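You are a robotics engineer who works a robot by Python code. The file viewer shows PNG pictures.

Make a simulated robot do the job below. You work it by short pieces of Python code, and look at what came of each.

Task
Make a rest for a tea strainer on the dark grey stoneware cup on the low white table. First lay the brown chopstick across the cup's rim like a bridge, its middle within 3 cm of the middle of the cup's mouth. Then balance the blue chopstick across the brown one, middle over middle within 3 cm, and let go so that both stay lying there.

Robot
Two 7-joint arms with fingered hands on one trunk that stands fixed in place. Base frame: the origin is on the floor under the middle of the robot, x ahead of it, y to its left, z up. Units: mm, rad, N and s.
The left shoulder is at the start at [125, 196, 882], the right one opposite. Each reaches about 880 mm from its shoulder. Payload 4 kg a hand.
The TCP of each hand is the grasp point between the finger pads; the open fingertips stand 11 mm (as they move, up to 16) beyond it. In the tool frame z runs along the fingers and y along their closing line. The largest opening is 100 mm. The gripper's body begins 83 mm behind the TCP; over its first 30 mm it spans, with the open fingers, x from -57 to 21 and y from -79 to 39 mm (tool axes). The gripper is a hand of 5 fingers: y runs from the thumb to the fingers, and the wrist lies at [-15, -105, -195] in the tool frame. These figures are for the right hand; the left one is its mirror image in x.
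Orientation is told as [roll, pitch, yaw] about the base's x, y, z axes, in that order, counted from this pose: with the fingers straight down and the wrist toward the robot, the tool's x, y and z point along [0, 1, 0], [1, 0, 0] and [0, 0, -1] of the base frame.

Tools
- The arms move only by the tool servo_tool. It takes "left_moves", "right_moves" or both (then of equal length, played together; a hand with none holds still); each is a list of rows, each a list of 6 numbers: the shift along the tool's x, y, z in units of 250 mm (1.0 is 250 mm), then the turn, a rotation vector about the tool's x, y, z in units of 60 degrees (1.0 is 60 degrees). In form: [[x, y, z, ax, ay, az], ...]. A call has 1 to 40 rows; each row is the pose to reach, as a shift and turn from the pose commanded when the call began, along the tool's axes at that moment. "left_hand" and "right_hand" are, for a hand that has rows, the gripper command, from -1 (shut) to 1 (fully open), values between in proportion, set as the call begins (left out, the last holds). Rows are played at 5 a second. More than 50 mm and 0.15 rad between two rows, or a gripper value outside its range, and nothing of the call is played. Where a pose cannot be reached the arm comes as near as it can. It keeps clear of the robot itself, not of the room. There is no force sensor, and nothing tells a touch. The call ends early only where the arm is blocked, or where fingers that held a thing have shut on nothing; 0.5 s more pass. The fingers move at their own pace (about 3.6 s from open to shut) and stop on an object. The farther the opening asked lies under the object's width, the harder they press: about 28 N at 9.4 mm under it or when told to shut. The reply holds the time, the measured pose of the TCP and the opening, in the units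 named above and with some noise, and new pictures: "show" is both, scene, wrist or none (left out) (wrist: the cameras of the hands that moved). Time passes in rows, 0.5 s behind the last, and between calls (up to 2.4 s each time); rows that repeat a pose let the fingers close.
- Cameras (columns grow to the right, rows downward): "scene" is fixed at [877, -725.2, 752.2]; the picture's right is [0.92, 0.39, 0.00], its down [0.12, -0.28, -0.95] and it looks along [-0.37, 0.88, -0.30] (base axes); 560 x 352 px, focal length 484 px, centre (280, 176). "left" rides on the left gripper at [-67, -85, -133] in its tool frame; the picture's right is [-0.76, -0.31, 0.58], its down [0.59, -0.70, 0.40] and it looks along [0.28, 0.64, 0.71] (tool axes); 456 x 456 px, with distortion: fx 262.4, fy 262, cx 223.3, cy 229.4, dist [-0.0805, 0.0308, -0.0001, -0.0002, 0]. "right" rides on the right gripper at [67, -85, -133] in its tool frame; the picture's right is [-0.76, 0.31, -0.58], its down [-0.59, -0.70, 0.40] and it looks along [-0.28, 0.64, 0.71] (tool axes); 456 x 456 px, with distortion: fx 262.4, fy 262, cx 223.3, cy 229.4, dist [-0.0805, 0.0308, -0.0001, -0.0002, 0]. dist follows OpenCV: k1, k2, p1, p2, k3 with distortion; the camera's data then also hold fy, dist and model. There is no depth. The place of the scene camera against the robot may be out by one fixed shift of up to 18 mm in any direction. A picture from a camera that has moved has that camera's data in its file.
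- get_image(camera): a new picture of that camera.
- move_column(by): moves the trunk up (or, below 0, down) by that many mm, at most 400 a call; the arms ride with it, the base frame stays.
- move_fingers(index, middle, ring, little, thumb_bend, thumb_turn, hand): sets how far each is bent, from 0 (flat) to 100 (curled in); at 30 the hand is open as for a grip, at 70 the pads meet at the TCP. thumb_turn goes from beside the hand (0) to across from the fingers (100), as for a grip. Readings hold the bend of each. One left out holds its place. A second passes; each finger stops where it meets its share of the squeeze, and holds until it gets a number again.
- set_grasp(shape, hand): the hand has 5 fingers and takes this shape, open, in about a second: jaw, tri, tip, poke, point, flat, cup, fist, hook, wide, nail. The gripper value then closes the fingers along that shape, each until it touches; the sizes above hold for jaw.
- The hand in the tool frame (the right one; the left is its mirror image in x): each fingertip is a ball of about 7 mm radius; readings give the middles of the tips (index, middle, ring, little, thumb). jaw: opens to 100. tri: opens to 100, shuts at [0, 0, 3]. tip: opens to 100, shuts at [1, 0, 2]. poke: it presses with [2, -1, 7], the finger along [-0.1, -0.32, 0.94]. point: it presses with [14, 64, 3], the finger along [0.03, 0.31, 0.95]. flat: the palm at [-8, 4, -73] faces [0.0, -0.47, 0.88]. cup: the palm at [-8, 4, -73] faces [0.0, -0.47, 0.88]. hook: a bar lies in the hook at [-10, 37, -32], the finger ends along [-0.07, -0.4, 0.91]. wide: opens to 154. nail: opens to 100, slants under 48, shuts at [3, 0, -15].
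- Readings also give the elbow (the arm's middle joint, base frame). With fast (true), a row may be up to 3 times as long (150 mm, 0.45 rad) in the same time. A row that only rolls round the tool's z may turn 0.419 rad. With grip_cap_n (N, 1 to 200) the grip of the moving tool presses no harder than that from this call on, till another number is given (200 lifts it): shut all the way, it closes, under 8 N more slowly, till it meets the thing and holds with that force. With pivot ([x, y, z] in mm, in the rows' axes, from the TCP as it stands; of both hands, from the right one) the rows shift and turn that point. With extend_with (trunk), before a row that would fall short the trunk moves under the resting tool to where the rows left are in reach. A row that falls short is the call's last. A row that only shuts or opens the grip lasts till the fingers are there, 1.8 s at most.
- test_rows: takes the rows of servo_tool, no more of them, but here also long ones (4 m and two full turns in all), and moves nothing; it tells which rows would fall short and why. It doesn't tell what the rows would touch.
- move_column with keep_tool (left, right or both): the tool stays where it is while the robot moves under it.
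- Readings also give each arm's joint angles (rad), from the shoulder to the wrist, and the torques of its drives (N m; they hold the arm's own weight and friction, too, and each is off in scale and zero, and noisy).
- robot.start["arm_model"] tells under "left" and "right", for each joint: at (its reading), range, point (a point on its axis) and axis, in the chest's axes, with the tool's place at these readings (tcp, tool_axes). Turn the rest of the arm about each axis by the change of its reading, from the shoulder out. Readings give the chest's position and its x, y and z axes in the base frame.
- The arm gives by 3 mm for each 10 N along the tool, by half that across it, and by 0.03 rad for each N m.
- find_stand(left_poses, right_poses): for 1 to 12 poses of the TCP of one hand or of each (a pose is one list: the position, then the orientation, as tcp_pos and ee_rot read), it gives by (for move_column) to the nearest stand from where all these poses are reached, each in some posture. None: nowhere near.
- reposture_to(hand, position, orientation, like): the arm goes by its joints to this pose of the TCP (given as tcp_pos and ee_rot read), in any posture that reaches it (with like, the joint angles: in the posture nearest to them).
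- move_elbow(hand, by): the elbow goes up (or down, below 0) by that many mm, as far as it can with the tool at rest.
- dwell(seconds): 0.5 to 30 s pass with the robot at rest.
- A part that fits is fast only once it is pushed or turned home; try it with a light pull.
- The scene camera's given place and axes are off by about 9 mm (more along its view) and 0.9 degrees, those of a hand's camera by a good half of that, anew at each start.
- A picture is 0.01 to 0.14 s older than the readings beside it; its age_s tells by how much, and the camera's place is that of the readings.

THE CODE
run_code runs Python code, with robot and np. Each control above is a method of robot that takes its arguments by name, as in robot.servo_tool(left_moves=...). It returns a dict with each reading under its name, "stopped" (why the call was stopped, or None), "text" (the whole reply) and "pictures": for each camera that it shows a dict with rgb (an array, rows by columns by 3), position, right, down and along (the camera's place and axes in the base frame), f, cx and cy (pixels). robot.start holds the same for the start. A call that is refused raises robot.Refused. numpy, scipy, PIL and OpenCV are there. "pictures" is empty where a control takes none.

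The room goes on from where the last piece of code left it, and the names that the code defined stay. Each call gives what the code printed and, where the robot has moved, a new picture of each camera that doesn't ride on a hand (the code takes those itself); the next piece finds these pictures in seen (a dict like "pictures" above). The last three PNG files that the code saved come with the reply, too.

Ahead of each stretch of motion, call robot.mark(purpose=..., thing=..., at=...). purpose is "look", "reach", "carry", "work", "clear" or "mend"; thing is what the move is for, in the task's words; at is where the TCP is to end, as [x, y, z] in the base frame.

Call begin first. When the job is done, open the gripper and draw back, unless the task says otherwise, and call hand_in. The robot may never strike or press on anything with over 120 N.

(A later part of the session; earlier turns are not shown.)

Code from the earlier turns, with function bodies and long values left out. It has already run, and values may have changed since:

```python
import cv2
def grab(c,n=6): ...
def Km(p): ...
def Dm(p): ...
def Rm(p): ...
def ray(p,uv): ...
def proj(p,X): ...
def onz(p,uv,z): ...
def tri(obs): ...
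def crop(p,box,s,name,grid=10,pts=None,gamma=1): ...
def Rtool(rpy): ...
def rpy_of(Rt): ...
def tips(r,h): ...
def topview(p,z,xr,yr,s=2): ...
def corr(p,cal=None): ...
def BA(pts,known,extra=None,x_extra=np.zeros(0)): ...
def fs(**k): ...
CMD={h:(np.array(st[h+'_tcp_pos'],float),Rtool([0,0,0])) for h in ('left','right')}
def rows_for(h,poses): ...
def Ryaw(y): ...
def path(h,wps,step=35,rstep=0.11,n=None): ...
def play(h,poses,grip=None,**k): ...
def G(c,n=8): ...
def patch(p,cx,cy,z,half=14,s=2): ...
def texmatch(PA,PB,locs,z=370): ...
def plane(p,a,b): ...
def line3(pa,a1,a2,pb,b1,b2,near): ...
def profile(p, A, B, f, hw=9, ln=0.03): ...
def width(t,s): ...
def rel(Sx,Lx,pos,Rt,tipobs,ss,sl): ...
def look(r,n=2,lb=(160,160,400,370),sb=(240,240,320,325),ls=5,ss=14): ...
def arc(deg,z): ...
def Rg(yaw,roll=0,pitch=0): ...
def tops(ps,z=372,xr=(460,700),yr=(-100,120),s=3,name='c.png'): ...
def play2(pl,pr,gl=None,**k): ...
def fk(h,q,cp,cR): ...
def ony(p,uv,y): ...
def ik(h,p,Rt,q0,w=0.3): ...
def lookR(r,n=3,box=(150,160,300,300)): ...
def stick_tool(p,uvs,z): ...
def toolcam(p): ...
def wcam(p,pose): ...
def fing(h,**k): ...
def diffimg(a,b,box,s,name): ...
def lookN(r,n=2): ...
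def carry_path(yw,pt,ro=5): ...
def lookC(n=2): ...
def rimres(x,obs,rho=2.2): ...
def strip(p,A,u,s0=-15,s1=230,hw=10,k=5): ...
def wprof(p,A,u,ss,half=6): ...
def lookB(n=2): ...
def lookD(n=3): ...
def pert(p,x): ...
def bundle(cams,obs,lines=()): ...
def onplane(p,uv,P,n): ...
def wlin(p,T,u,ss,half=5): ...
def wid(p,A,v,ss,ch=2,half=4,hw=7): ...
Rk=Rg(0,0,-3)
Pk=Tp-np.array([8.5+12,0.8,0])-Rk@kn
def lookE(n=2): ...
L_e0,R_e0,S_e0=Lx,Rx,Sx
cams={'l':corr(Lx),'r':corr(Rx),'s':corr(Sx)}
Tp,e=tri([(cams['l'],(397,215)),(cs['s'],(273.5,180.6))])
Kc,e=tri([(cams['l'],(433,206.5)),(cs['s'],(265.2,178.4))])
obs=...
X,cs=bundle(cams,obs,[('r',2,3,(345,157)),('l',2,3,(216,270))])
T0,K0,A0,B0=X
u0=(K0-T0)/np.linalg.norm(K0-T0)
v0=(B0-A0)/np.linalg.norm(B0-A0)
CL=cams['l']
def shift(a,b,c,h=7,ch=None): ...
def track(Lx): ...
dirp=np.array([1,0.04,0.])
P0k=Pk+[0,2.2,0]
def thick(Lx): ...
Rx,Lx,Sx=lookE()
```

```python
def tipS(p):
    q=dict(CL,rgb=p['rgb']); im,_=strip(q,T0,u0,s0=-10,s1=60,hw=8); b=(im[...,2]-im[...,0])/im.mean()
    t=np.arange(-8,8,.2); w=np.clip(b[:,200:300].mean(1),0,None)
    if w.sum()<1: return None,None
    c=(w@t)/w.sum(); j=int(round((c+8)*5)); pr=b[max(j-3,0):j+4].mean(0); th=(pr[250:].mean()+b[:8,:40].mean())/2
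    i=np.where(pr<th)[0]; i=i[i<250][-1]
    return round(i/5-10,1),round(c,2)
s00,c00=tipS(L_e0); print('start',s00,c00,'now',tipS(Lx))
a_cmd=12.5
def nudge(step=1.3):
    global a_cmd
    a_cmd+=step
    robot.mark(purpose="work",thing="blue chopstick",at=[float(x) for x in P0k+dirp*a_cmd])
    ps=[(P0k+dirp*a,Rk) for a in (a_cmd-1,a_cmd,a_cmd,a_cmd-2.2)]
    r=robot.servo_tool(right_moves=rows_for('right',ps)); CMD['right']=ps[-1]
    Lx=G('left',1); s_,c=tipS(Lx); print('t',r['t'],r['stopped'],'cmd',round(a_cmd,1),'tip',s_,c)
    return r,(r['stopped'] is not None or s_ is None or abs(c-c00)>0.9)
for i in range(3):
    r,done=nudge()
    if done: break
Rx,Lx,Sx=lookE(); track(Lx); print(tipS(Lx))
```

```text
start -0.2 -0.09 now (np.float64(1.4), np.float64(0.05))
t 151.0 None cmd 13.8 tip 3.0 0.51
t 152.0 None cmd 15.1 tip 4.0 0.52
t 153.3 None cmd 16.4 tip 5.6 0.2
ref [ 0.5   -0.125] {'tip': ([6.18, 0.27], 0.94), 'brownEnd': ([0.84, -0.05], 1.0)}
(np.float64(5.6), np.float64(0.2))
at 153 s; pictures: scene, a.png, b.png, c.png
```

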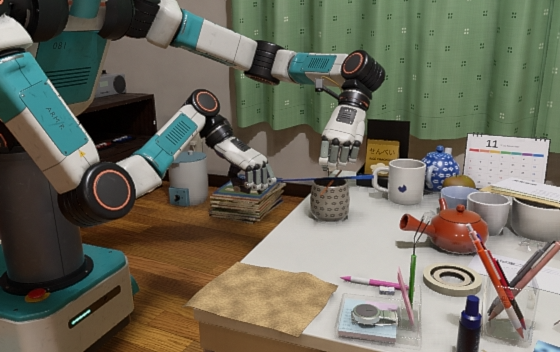

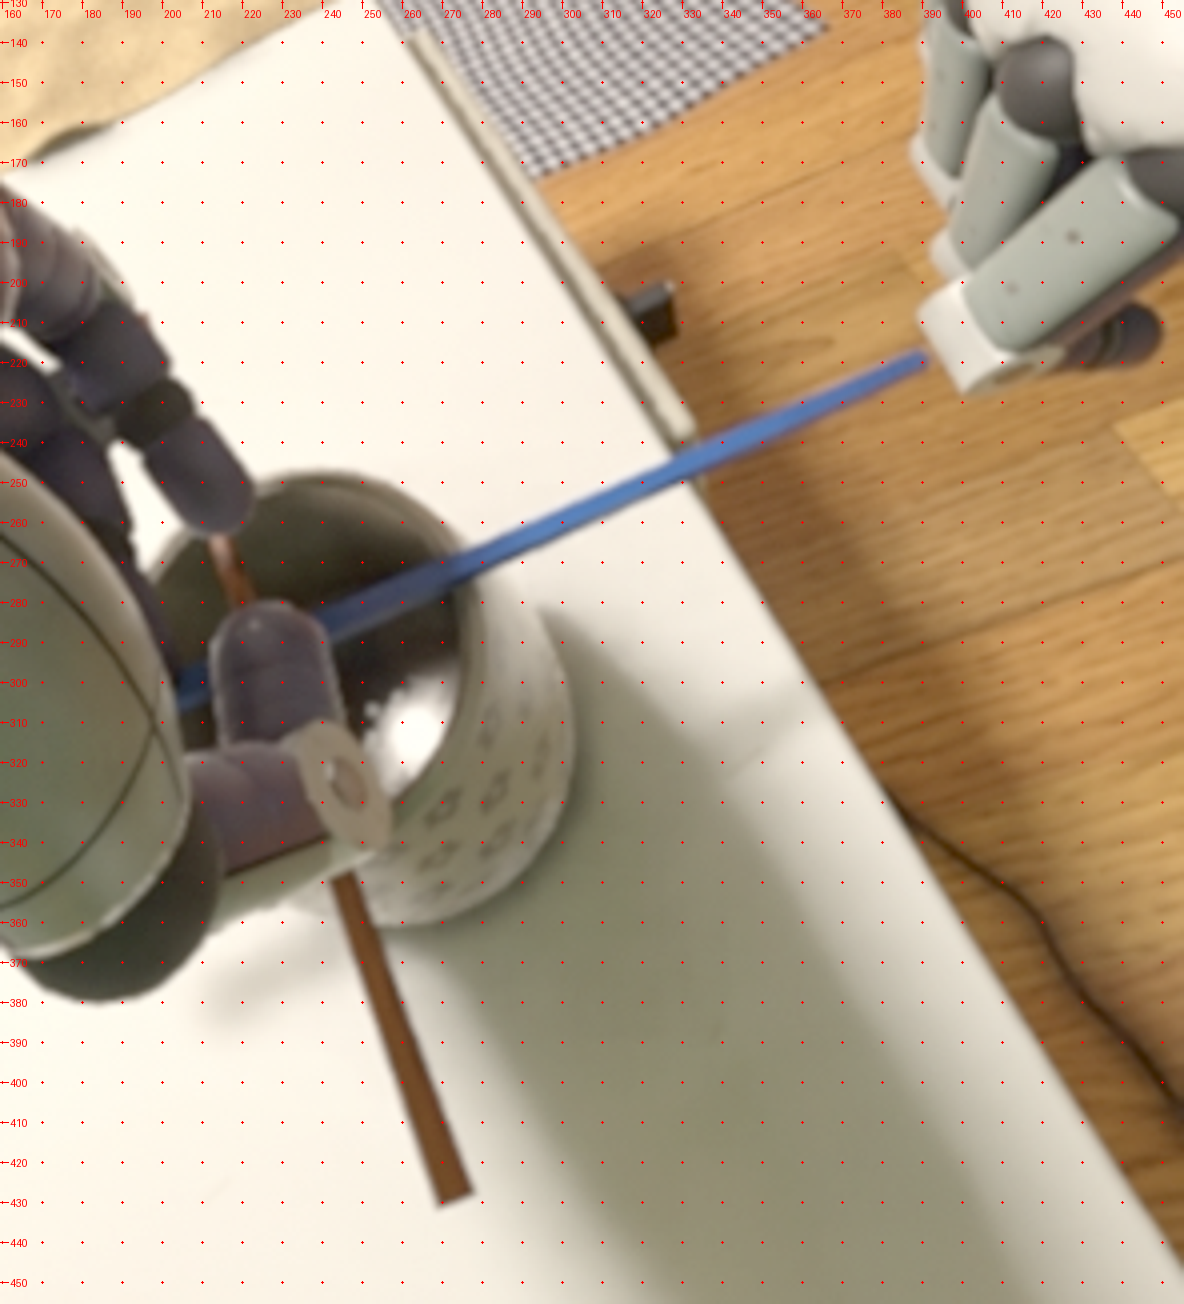

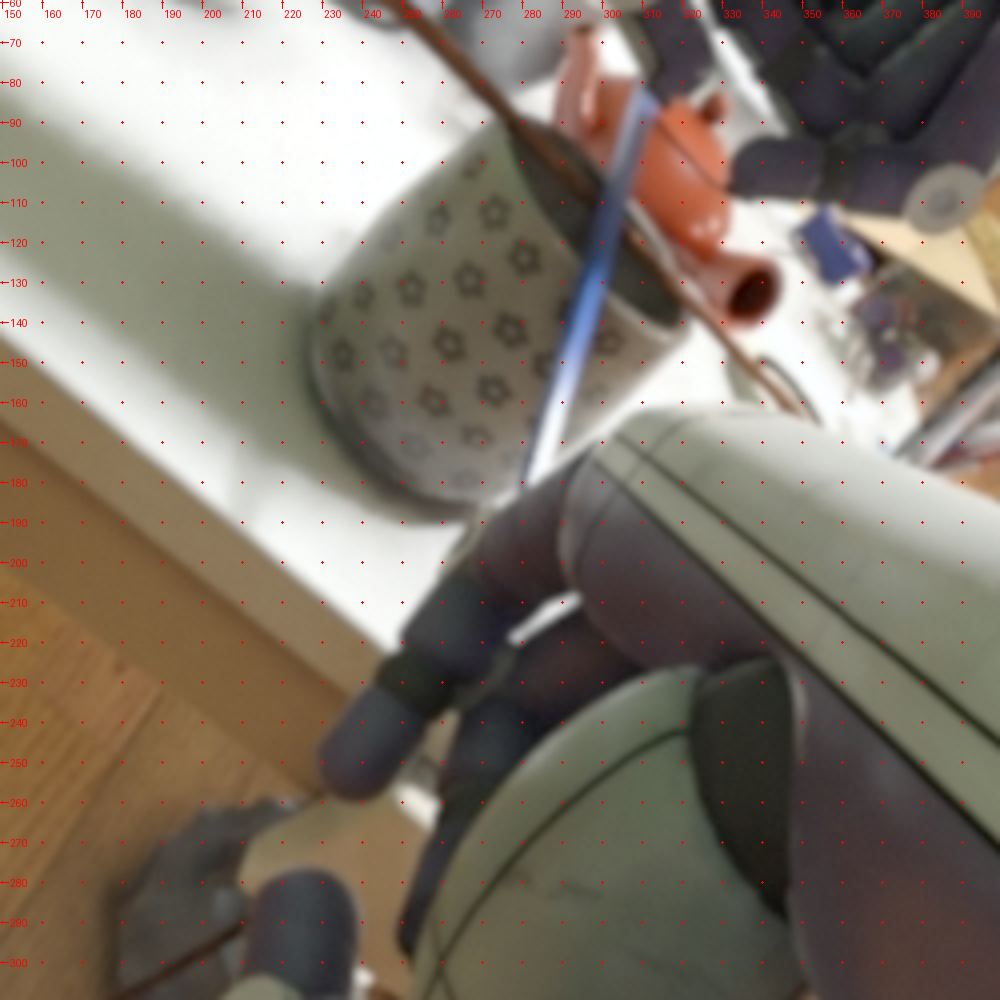

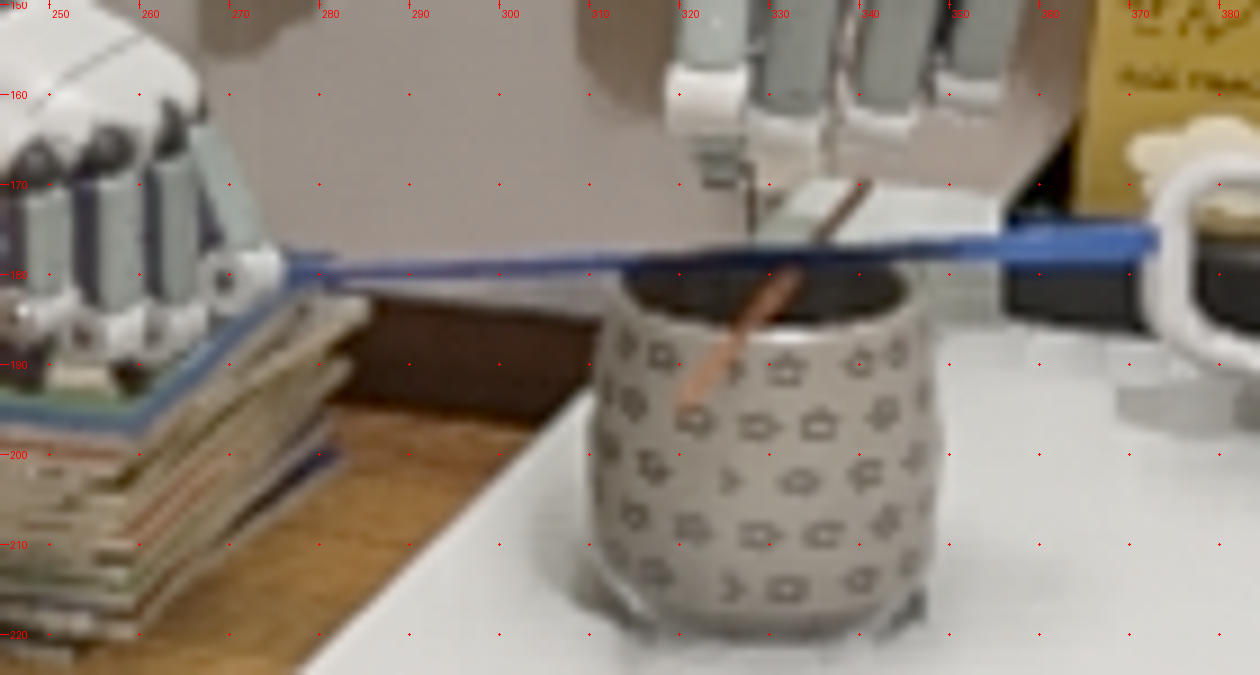

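```python
def tipS(p):
    q=dict(CL,rgb=p['rgb']); im,_=strip(q,T0,u0,s0=-10,s1=70,hw=8); b=(im[...,2]-im[...,0])/im.mean()
    t=np.arange(-8,8,.2); w=np.clip(b[:,200:260].mean(1),0,None)
    if w.sum()<1: return None,None
    c=(w@t)/w.sum(); j=int(round((c+8)*5)); pr=b[max(j-3,0):j+4].mean(0); th=0.25*pr[200:260].mean()
    i=np.where(pr<th)[0]; i=i[i<200][-1]
    return round(i/5-10,1),round(c,2)
print(tipS(Lx)); c00=tipS(Lx)[1]
for i in range(5):
    r,done=nudge()
    if done: break
Rx,Lx,Sx=lookE(); track(Lx); print(tipS(Lx))
```

```text
(np.float64(5.4), np.float64(0.2))
t 154.6 None cmd 17.7 tip 5.6 0.2
t 155.7 None cmd 19.0 tip 7.2 0.4
t 156.9 None cmd 20.3 tip 8.4 0.64
t 158.3 None cmd 21.6 tip 9.6 0.28
t 159.5 None cmd 22.9 tip 11.4 0.08
ref [ 0.75 -0.25] {'tip': ([7.37, 0.27], 0.42), 'brownEnd': ([2.52, 0.01], 1.0)}
(np.float64(11.4), np.float64(0.08))
at 160 s; pictures: scene, a.png, b.png, c.png
```

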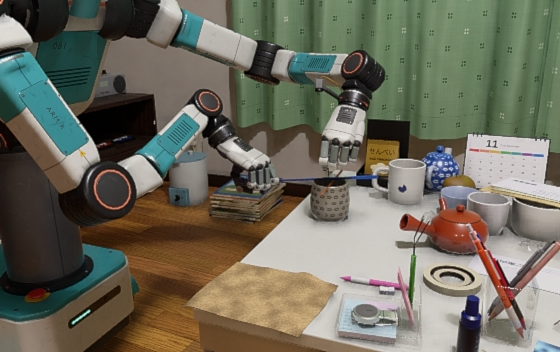

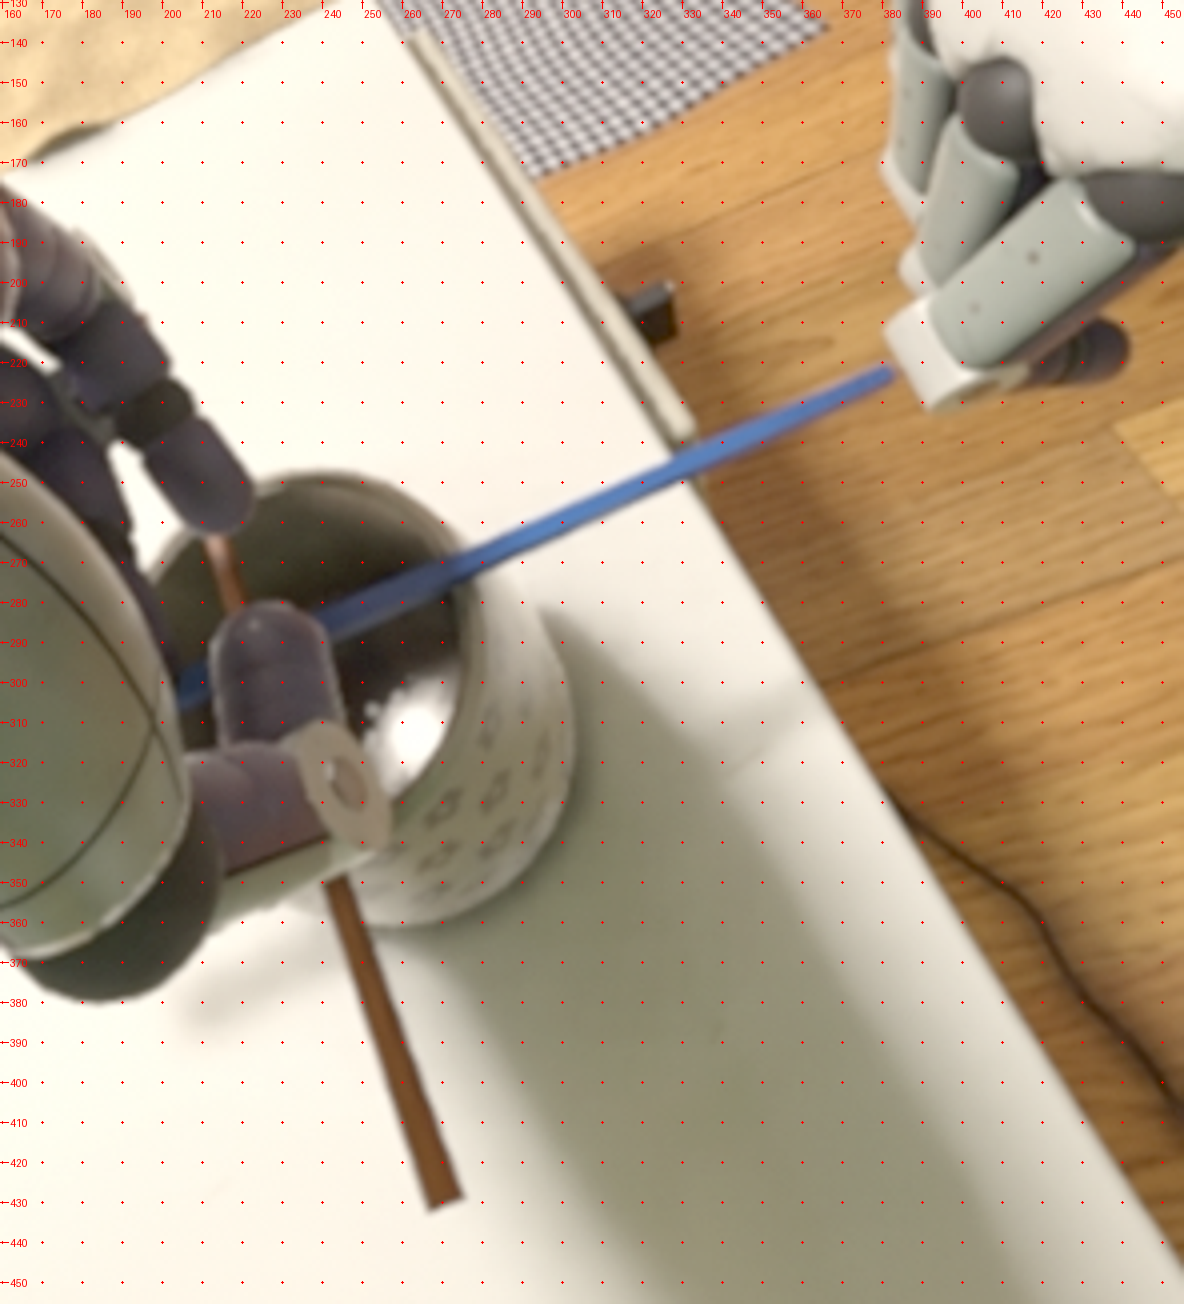

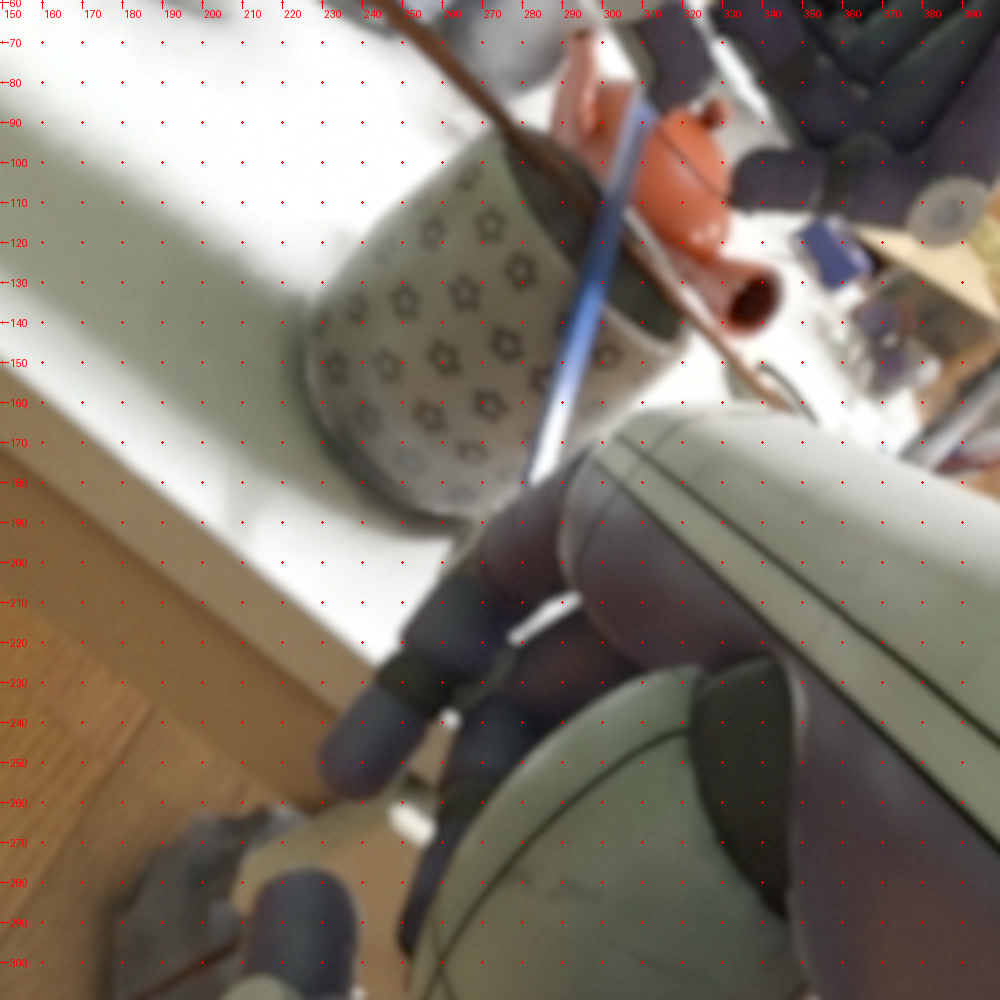

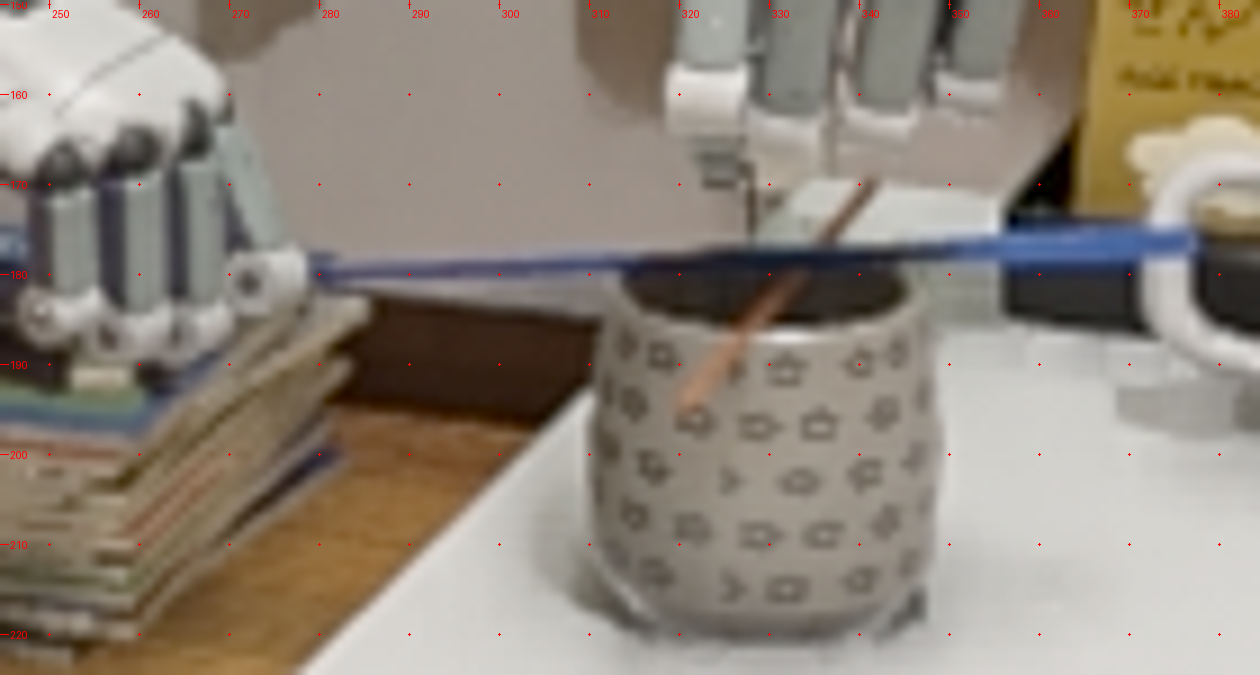

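```python
def tipS(p):
    q=dict(CL,rgb=p['rgb']); im,_=strip(q,T0,u0,s0=-10,s1=70,hw=8); b=(im[...,2]-im[...,0])/im.mean()
    t=np.arange(-8,8,.2); w=np.clip(b[:,230:270].mean(1),0,None)
    if w.sum()<1: return None,None
    c=(w@t)/w.sum(); j=int(round((c+8)*5)); pr=b[max(j-3,0):j+4].mean(0); th=0.25*pr[230:270].mean()
    i=np.where(pr<th)[0]; i=i[i<230][-1]
    return round(i/5-10,1),round(c,2)
c00=0.3
for i in range(4):
    r,done=nudge(1.5)
    if done: break
Rx,Lx,Sx=lookE(); track(Lx); print(tipS(Lx),r['right_joint angles'])
```

```text
t 160.9 None cmd 24.4 tip 13.0 0.37
t 162.0 None cmd 25.9 tip 14.4 0.8
t 163.3 None cmd 27.4 tip 15.6 0.67
t 164.5 None cmd 28.9 tip 16.2 0.73
ref [ 0.875 -0.375] {'tip': ([-2.5, 4.53], 0.39), 'brownEnd': ([3.62, 0.06], 1.0)}
(np.float64(16.2), np.float64(0.72)) [0.923, -0.119, -1.368, 1.782, 2.847, 1.833, -1.857]
at 165 s; pictures: scene, a.png, b.png, c.png
```

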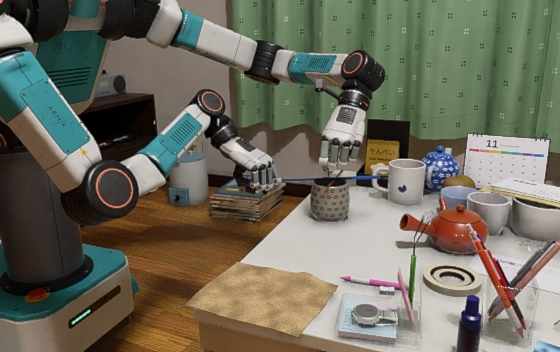

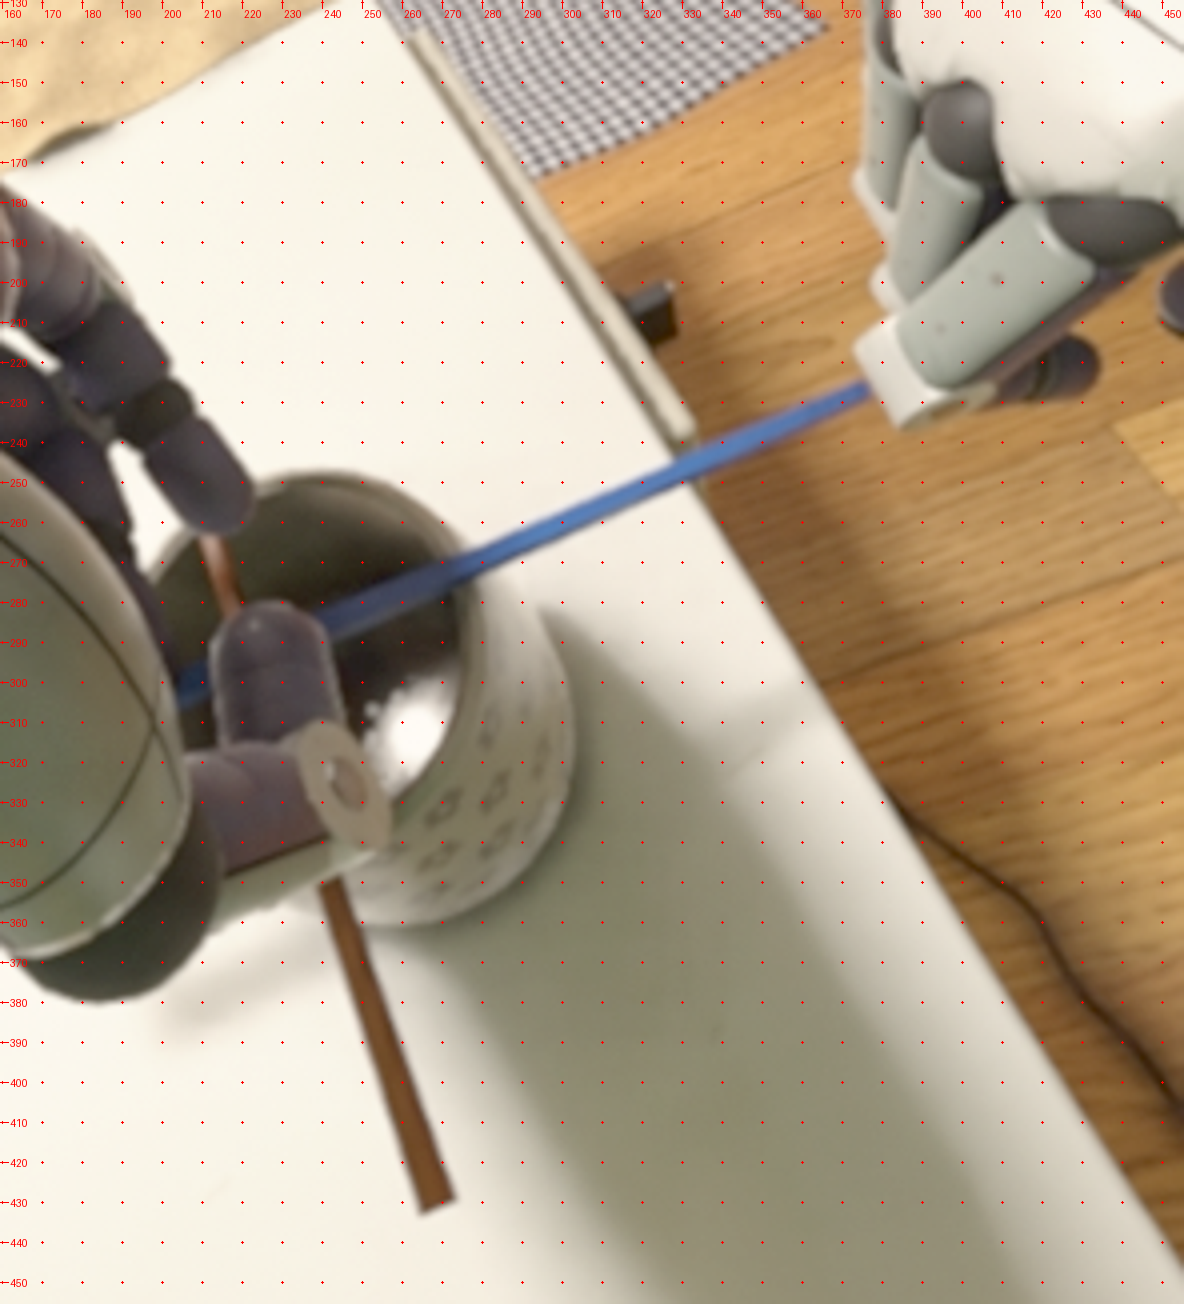

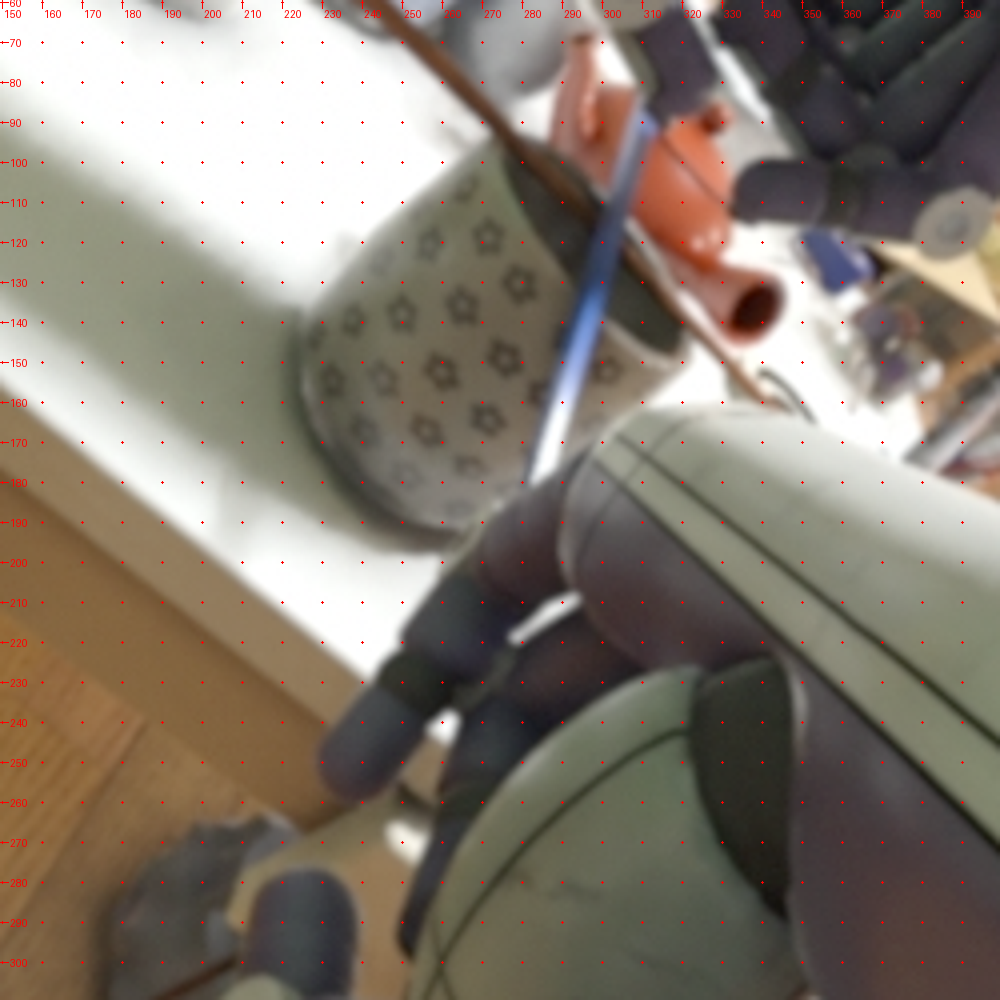

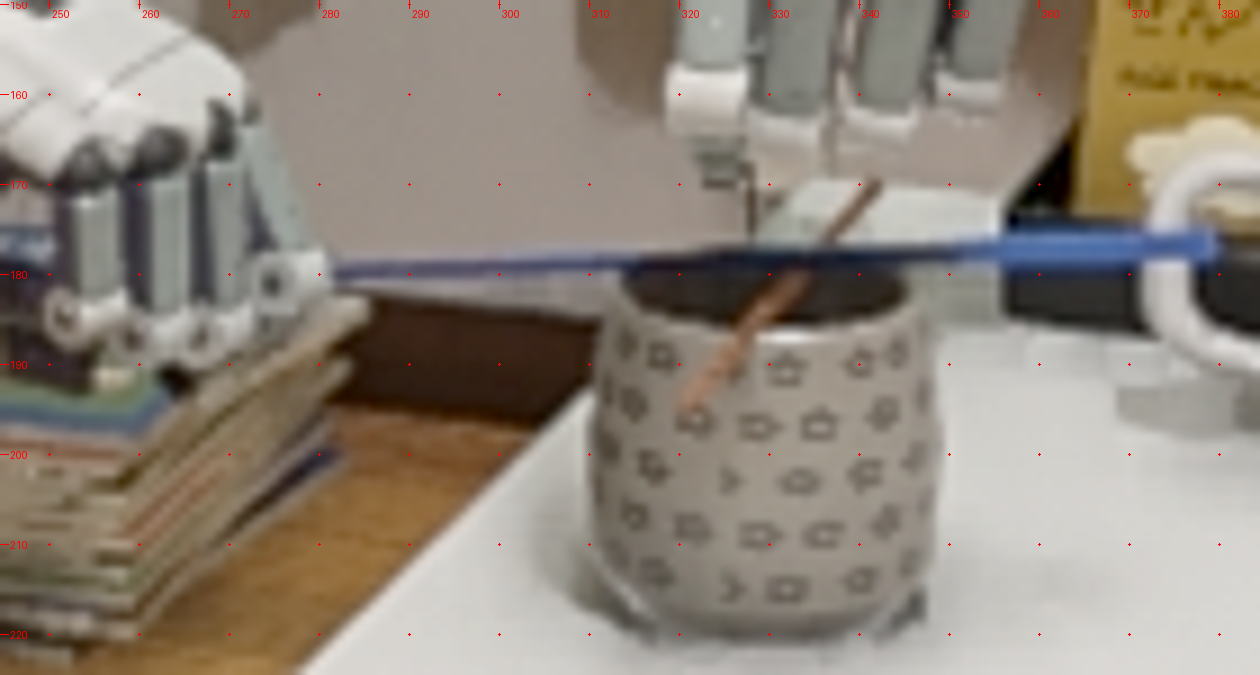

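```python
Lprev=Lx
robot.mark(purpose="clear",thing="blue chopstick",at=[float(x) for x in P0k+dirp*(a_cmd-6)])
r=play('right',[(P0k+dirp*(a_cmd-4),Rk),(P0k+dirp*(a_cmd-6),Rk)])
Rx,Lx,Sx=lookE(); track(Lx); print(tipS(Lx))
diffimg(Lprev,Lx,(80,130,456,456),3,'b.png')
```

```text
t 165.4 stopped None pos [445.8, 192.5, 394.3] rot [0.0, -0.053, 0.0] gap 13.9 
 tips [[3.0, 15.0, -14.5], [-9.7, -12.4, -31.8], [-23.2, -16.0, -42.1], [-32.9, -16.2, -49.1], [3.0, -15.4, -15.9]] bend [74.0, 91.0, 94.0, 96.0, 48.0, 100.0] 
 q [0.918, -0.119, -1.374, 1.787, 2.84, 1.836, -1.855] tau [8.4, -9.13, 3.76, 6.68, -0.91, -0.07, 0.0] elbow [303.3, -129.3, 489.4] chest [141.3, 0.1, 803.7]
ref [ 0.875 -0.375] {'tip': ([-2.5, 4.53], 0.28), 'brownEnd': ([3.62, 0.06], 1.0)}
(np.float64(16.2), np.float64(0.74))
at 166 s; pictures: scene, a.png, c.png, b.png
```

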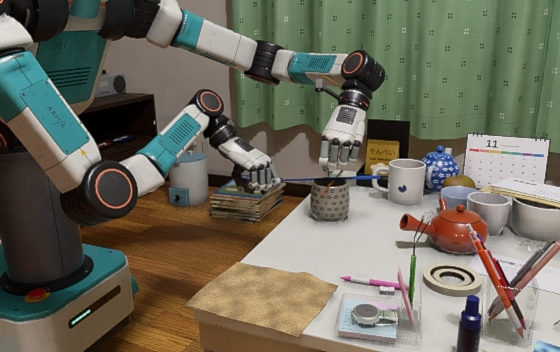

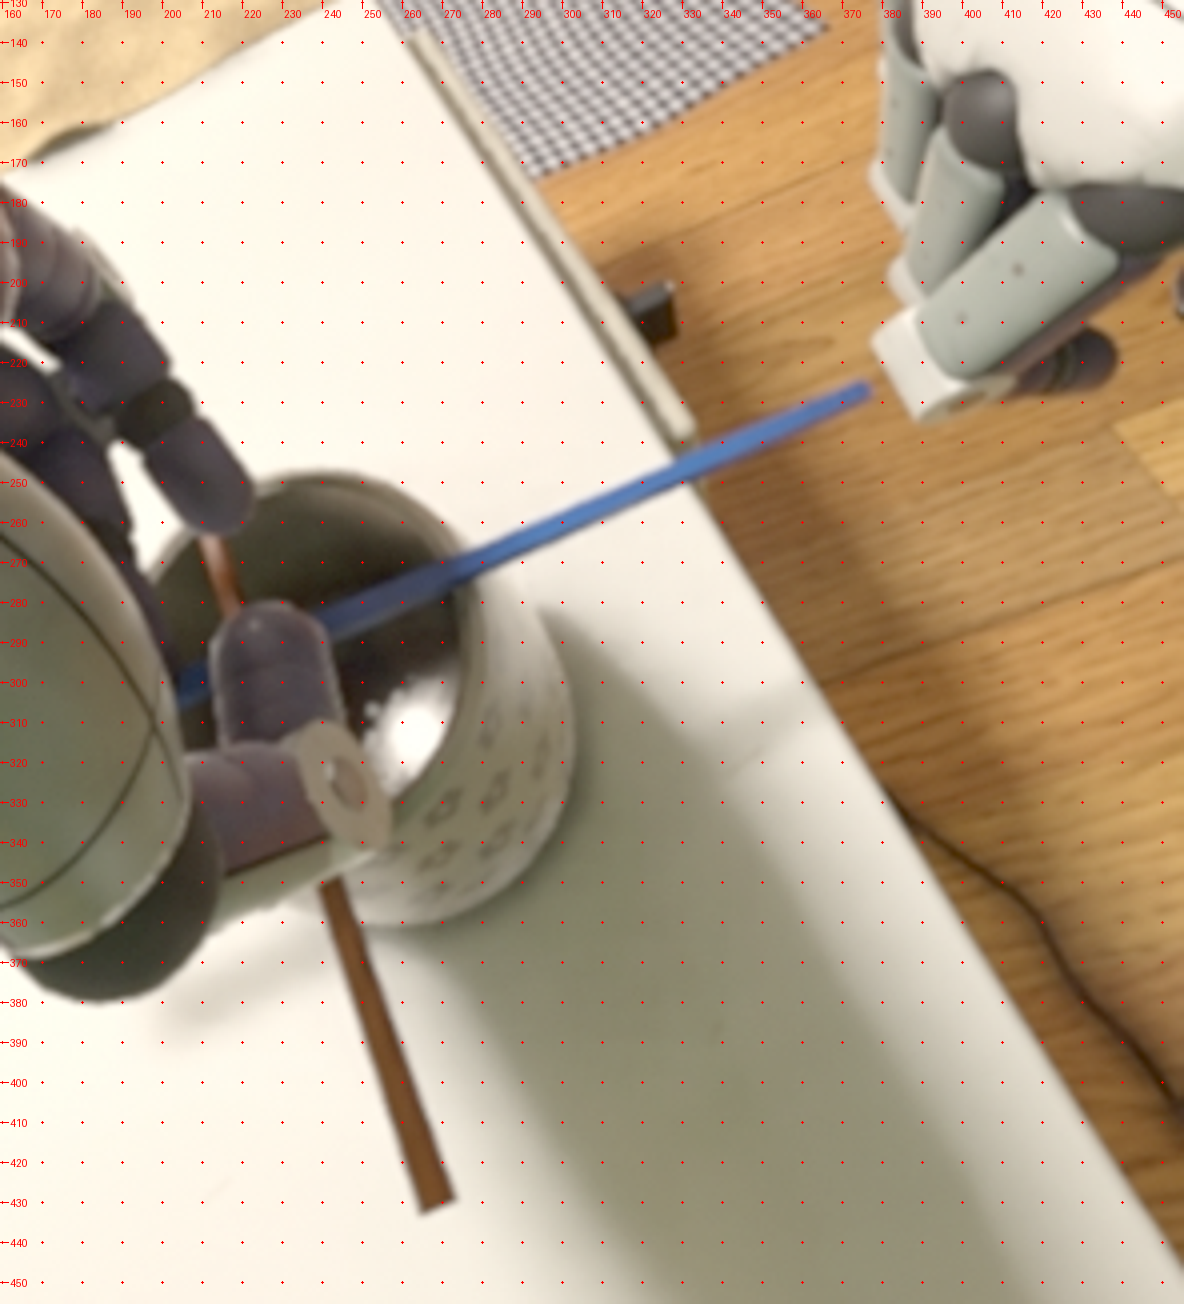

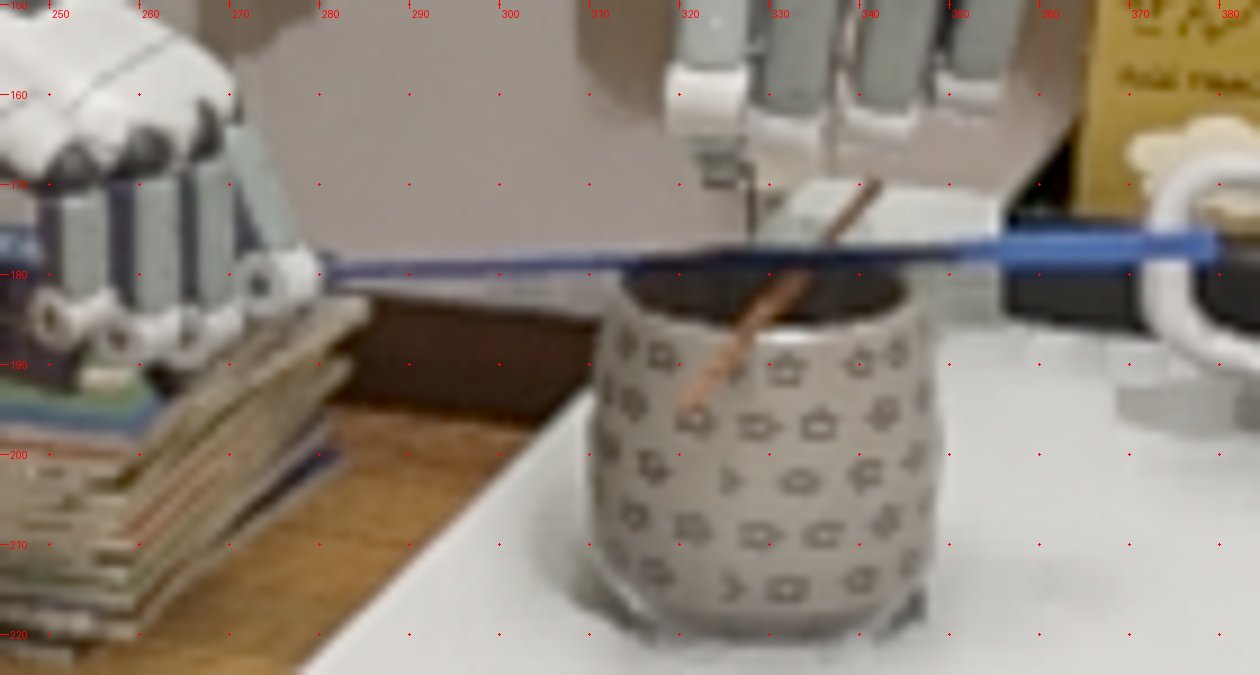

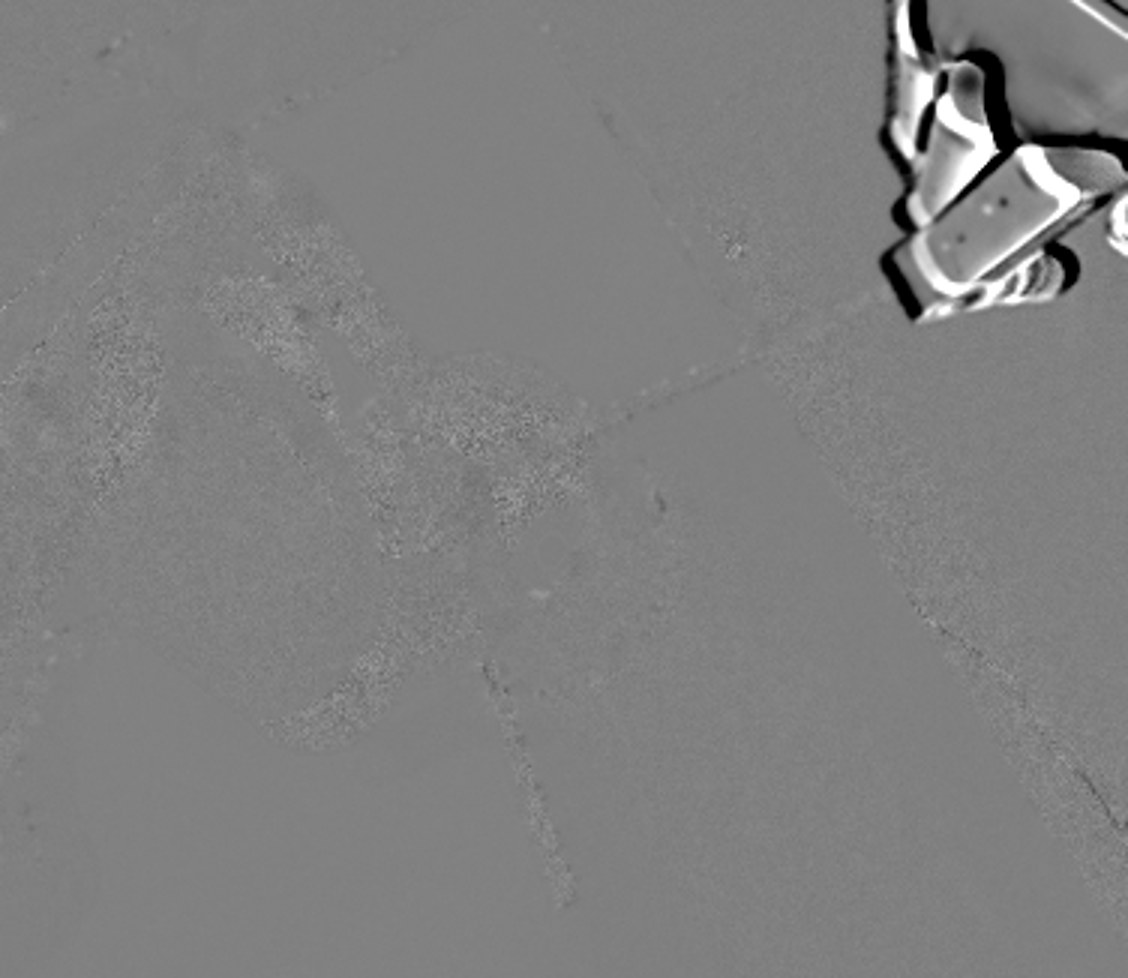

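```python
t=robot.test_rows(right_moves=rows_for('right',[(P0k+dirp*(a_cmd+k),Rk) for k in (0,5,10,14)]))['text']; print(t)
c00=0.7
def nudge(step=1.3):
    global a_cmd
    a_cmd+=step
    robot.mark(purpose="work",thing="blue chopstick",at=[float(x) for x in P0k+dirp*a_cmd])
    ps=[(P0k+dirp*a,Rk) for a in (a_cmd-1.5,a_cmd,a_cmd,a_cmd-3)]
    r=robot.servo_tool(right_moves=rows_for('right',ps)); CMD['right']=ps[-1]
    Lx=G('left',1); s_,c=tipS(Lx); print('t',r['t'],r['stopped'],'cmd',round(a_cmd,1),'tip',s_,c)
    return r,(r['stopped'] is not None or s_ is None or abs(c-c00)>1.0)
if t.startswith('every'):
    for i in range(4):
        r,done=nudge(1.6)
        if done: break
    Rx,Lx,Sx=lookE(); track(Lx); print(tipS(Lx),r['right_joint angles'])
```

```text
every row is in reach
right fingertips at the last pose, as now bent (base frame): [[480.0, 196.0, 410.0], [452.0, 184.0, 426.0], [447.0, 170.0, 435.0], [447.0, 160.0, 443.0], [450.0, 196.0, 409.0]]
t 166.6 None cmd 30.5 tip 19.0 1.02
t 167.8 None cmd 32.1 tip 19.4 1.01
t 168.9 None cmd 33.7 tip 21.0 0.59
t 170.0 None cmd 35.3 tip 23.2 0.56
ref [ 0.875 -0.375] {'tip': ([-3.06, 3.8], 0.43), 'brownEnd': ([5.68, 0.14], 1.0)}
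(np.float64(22.8), np.float64(0.37)) [0.925, -0.12, -1.353, 1.77, 2.847, 1.819, -1.869]
at 170 s; pictures: scene, a.png, b.png, c.png
```

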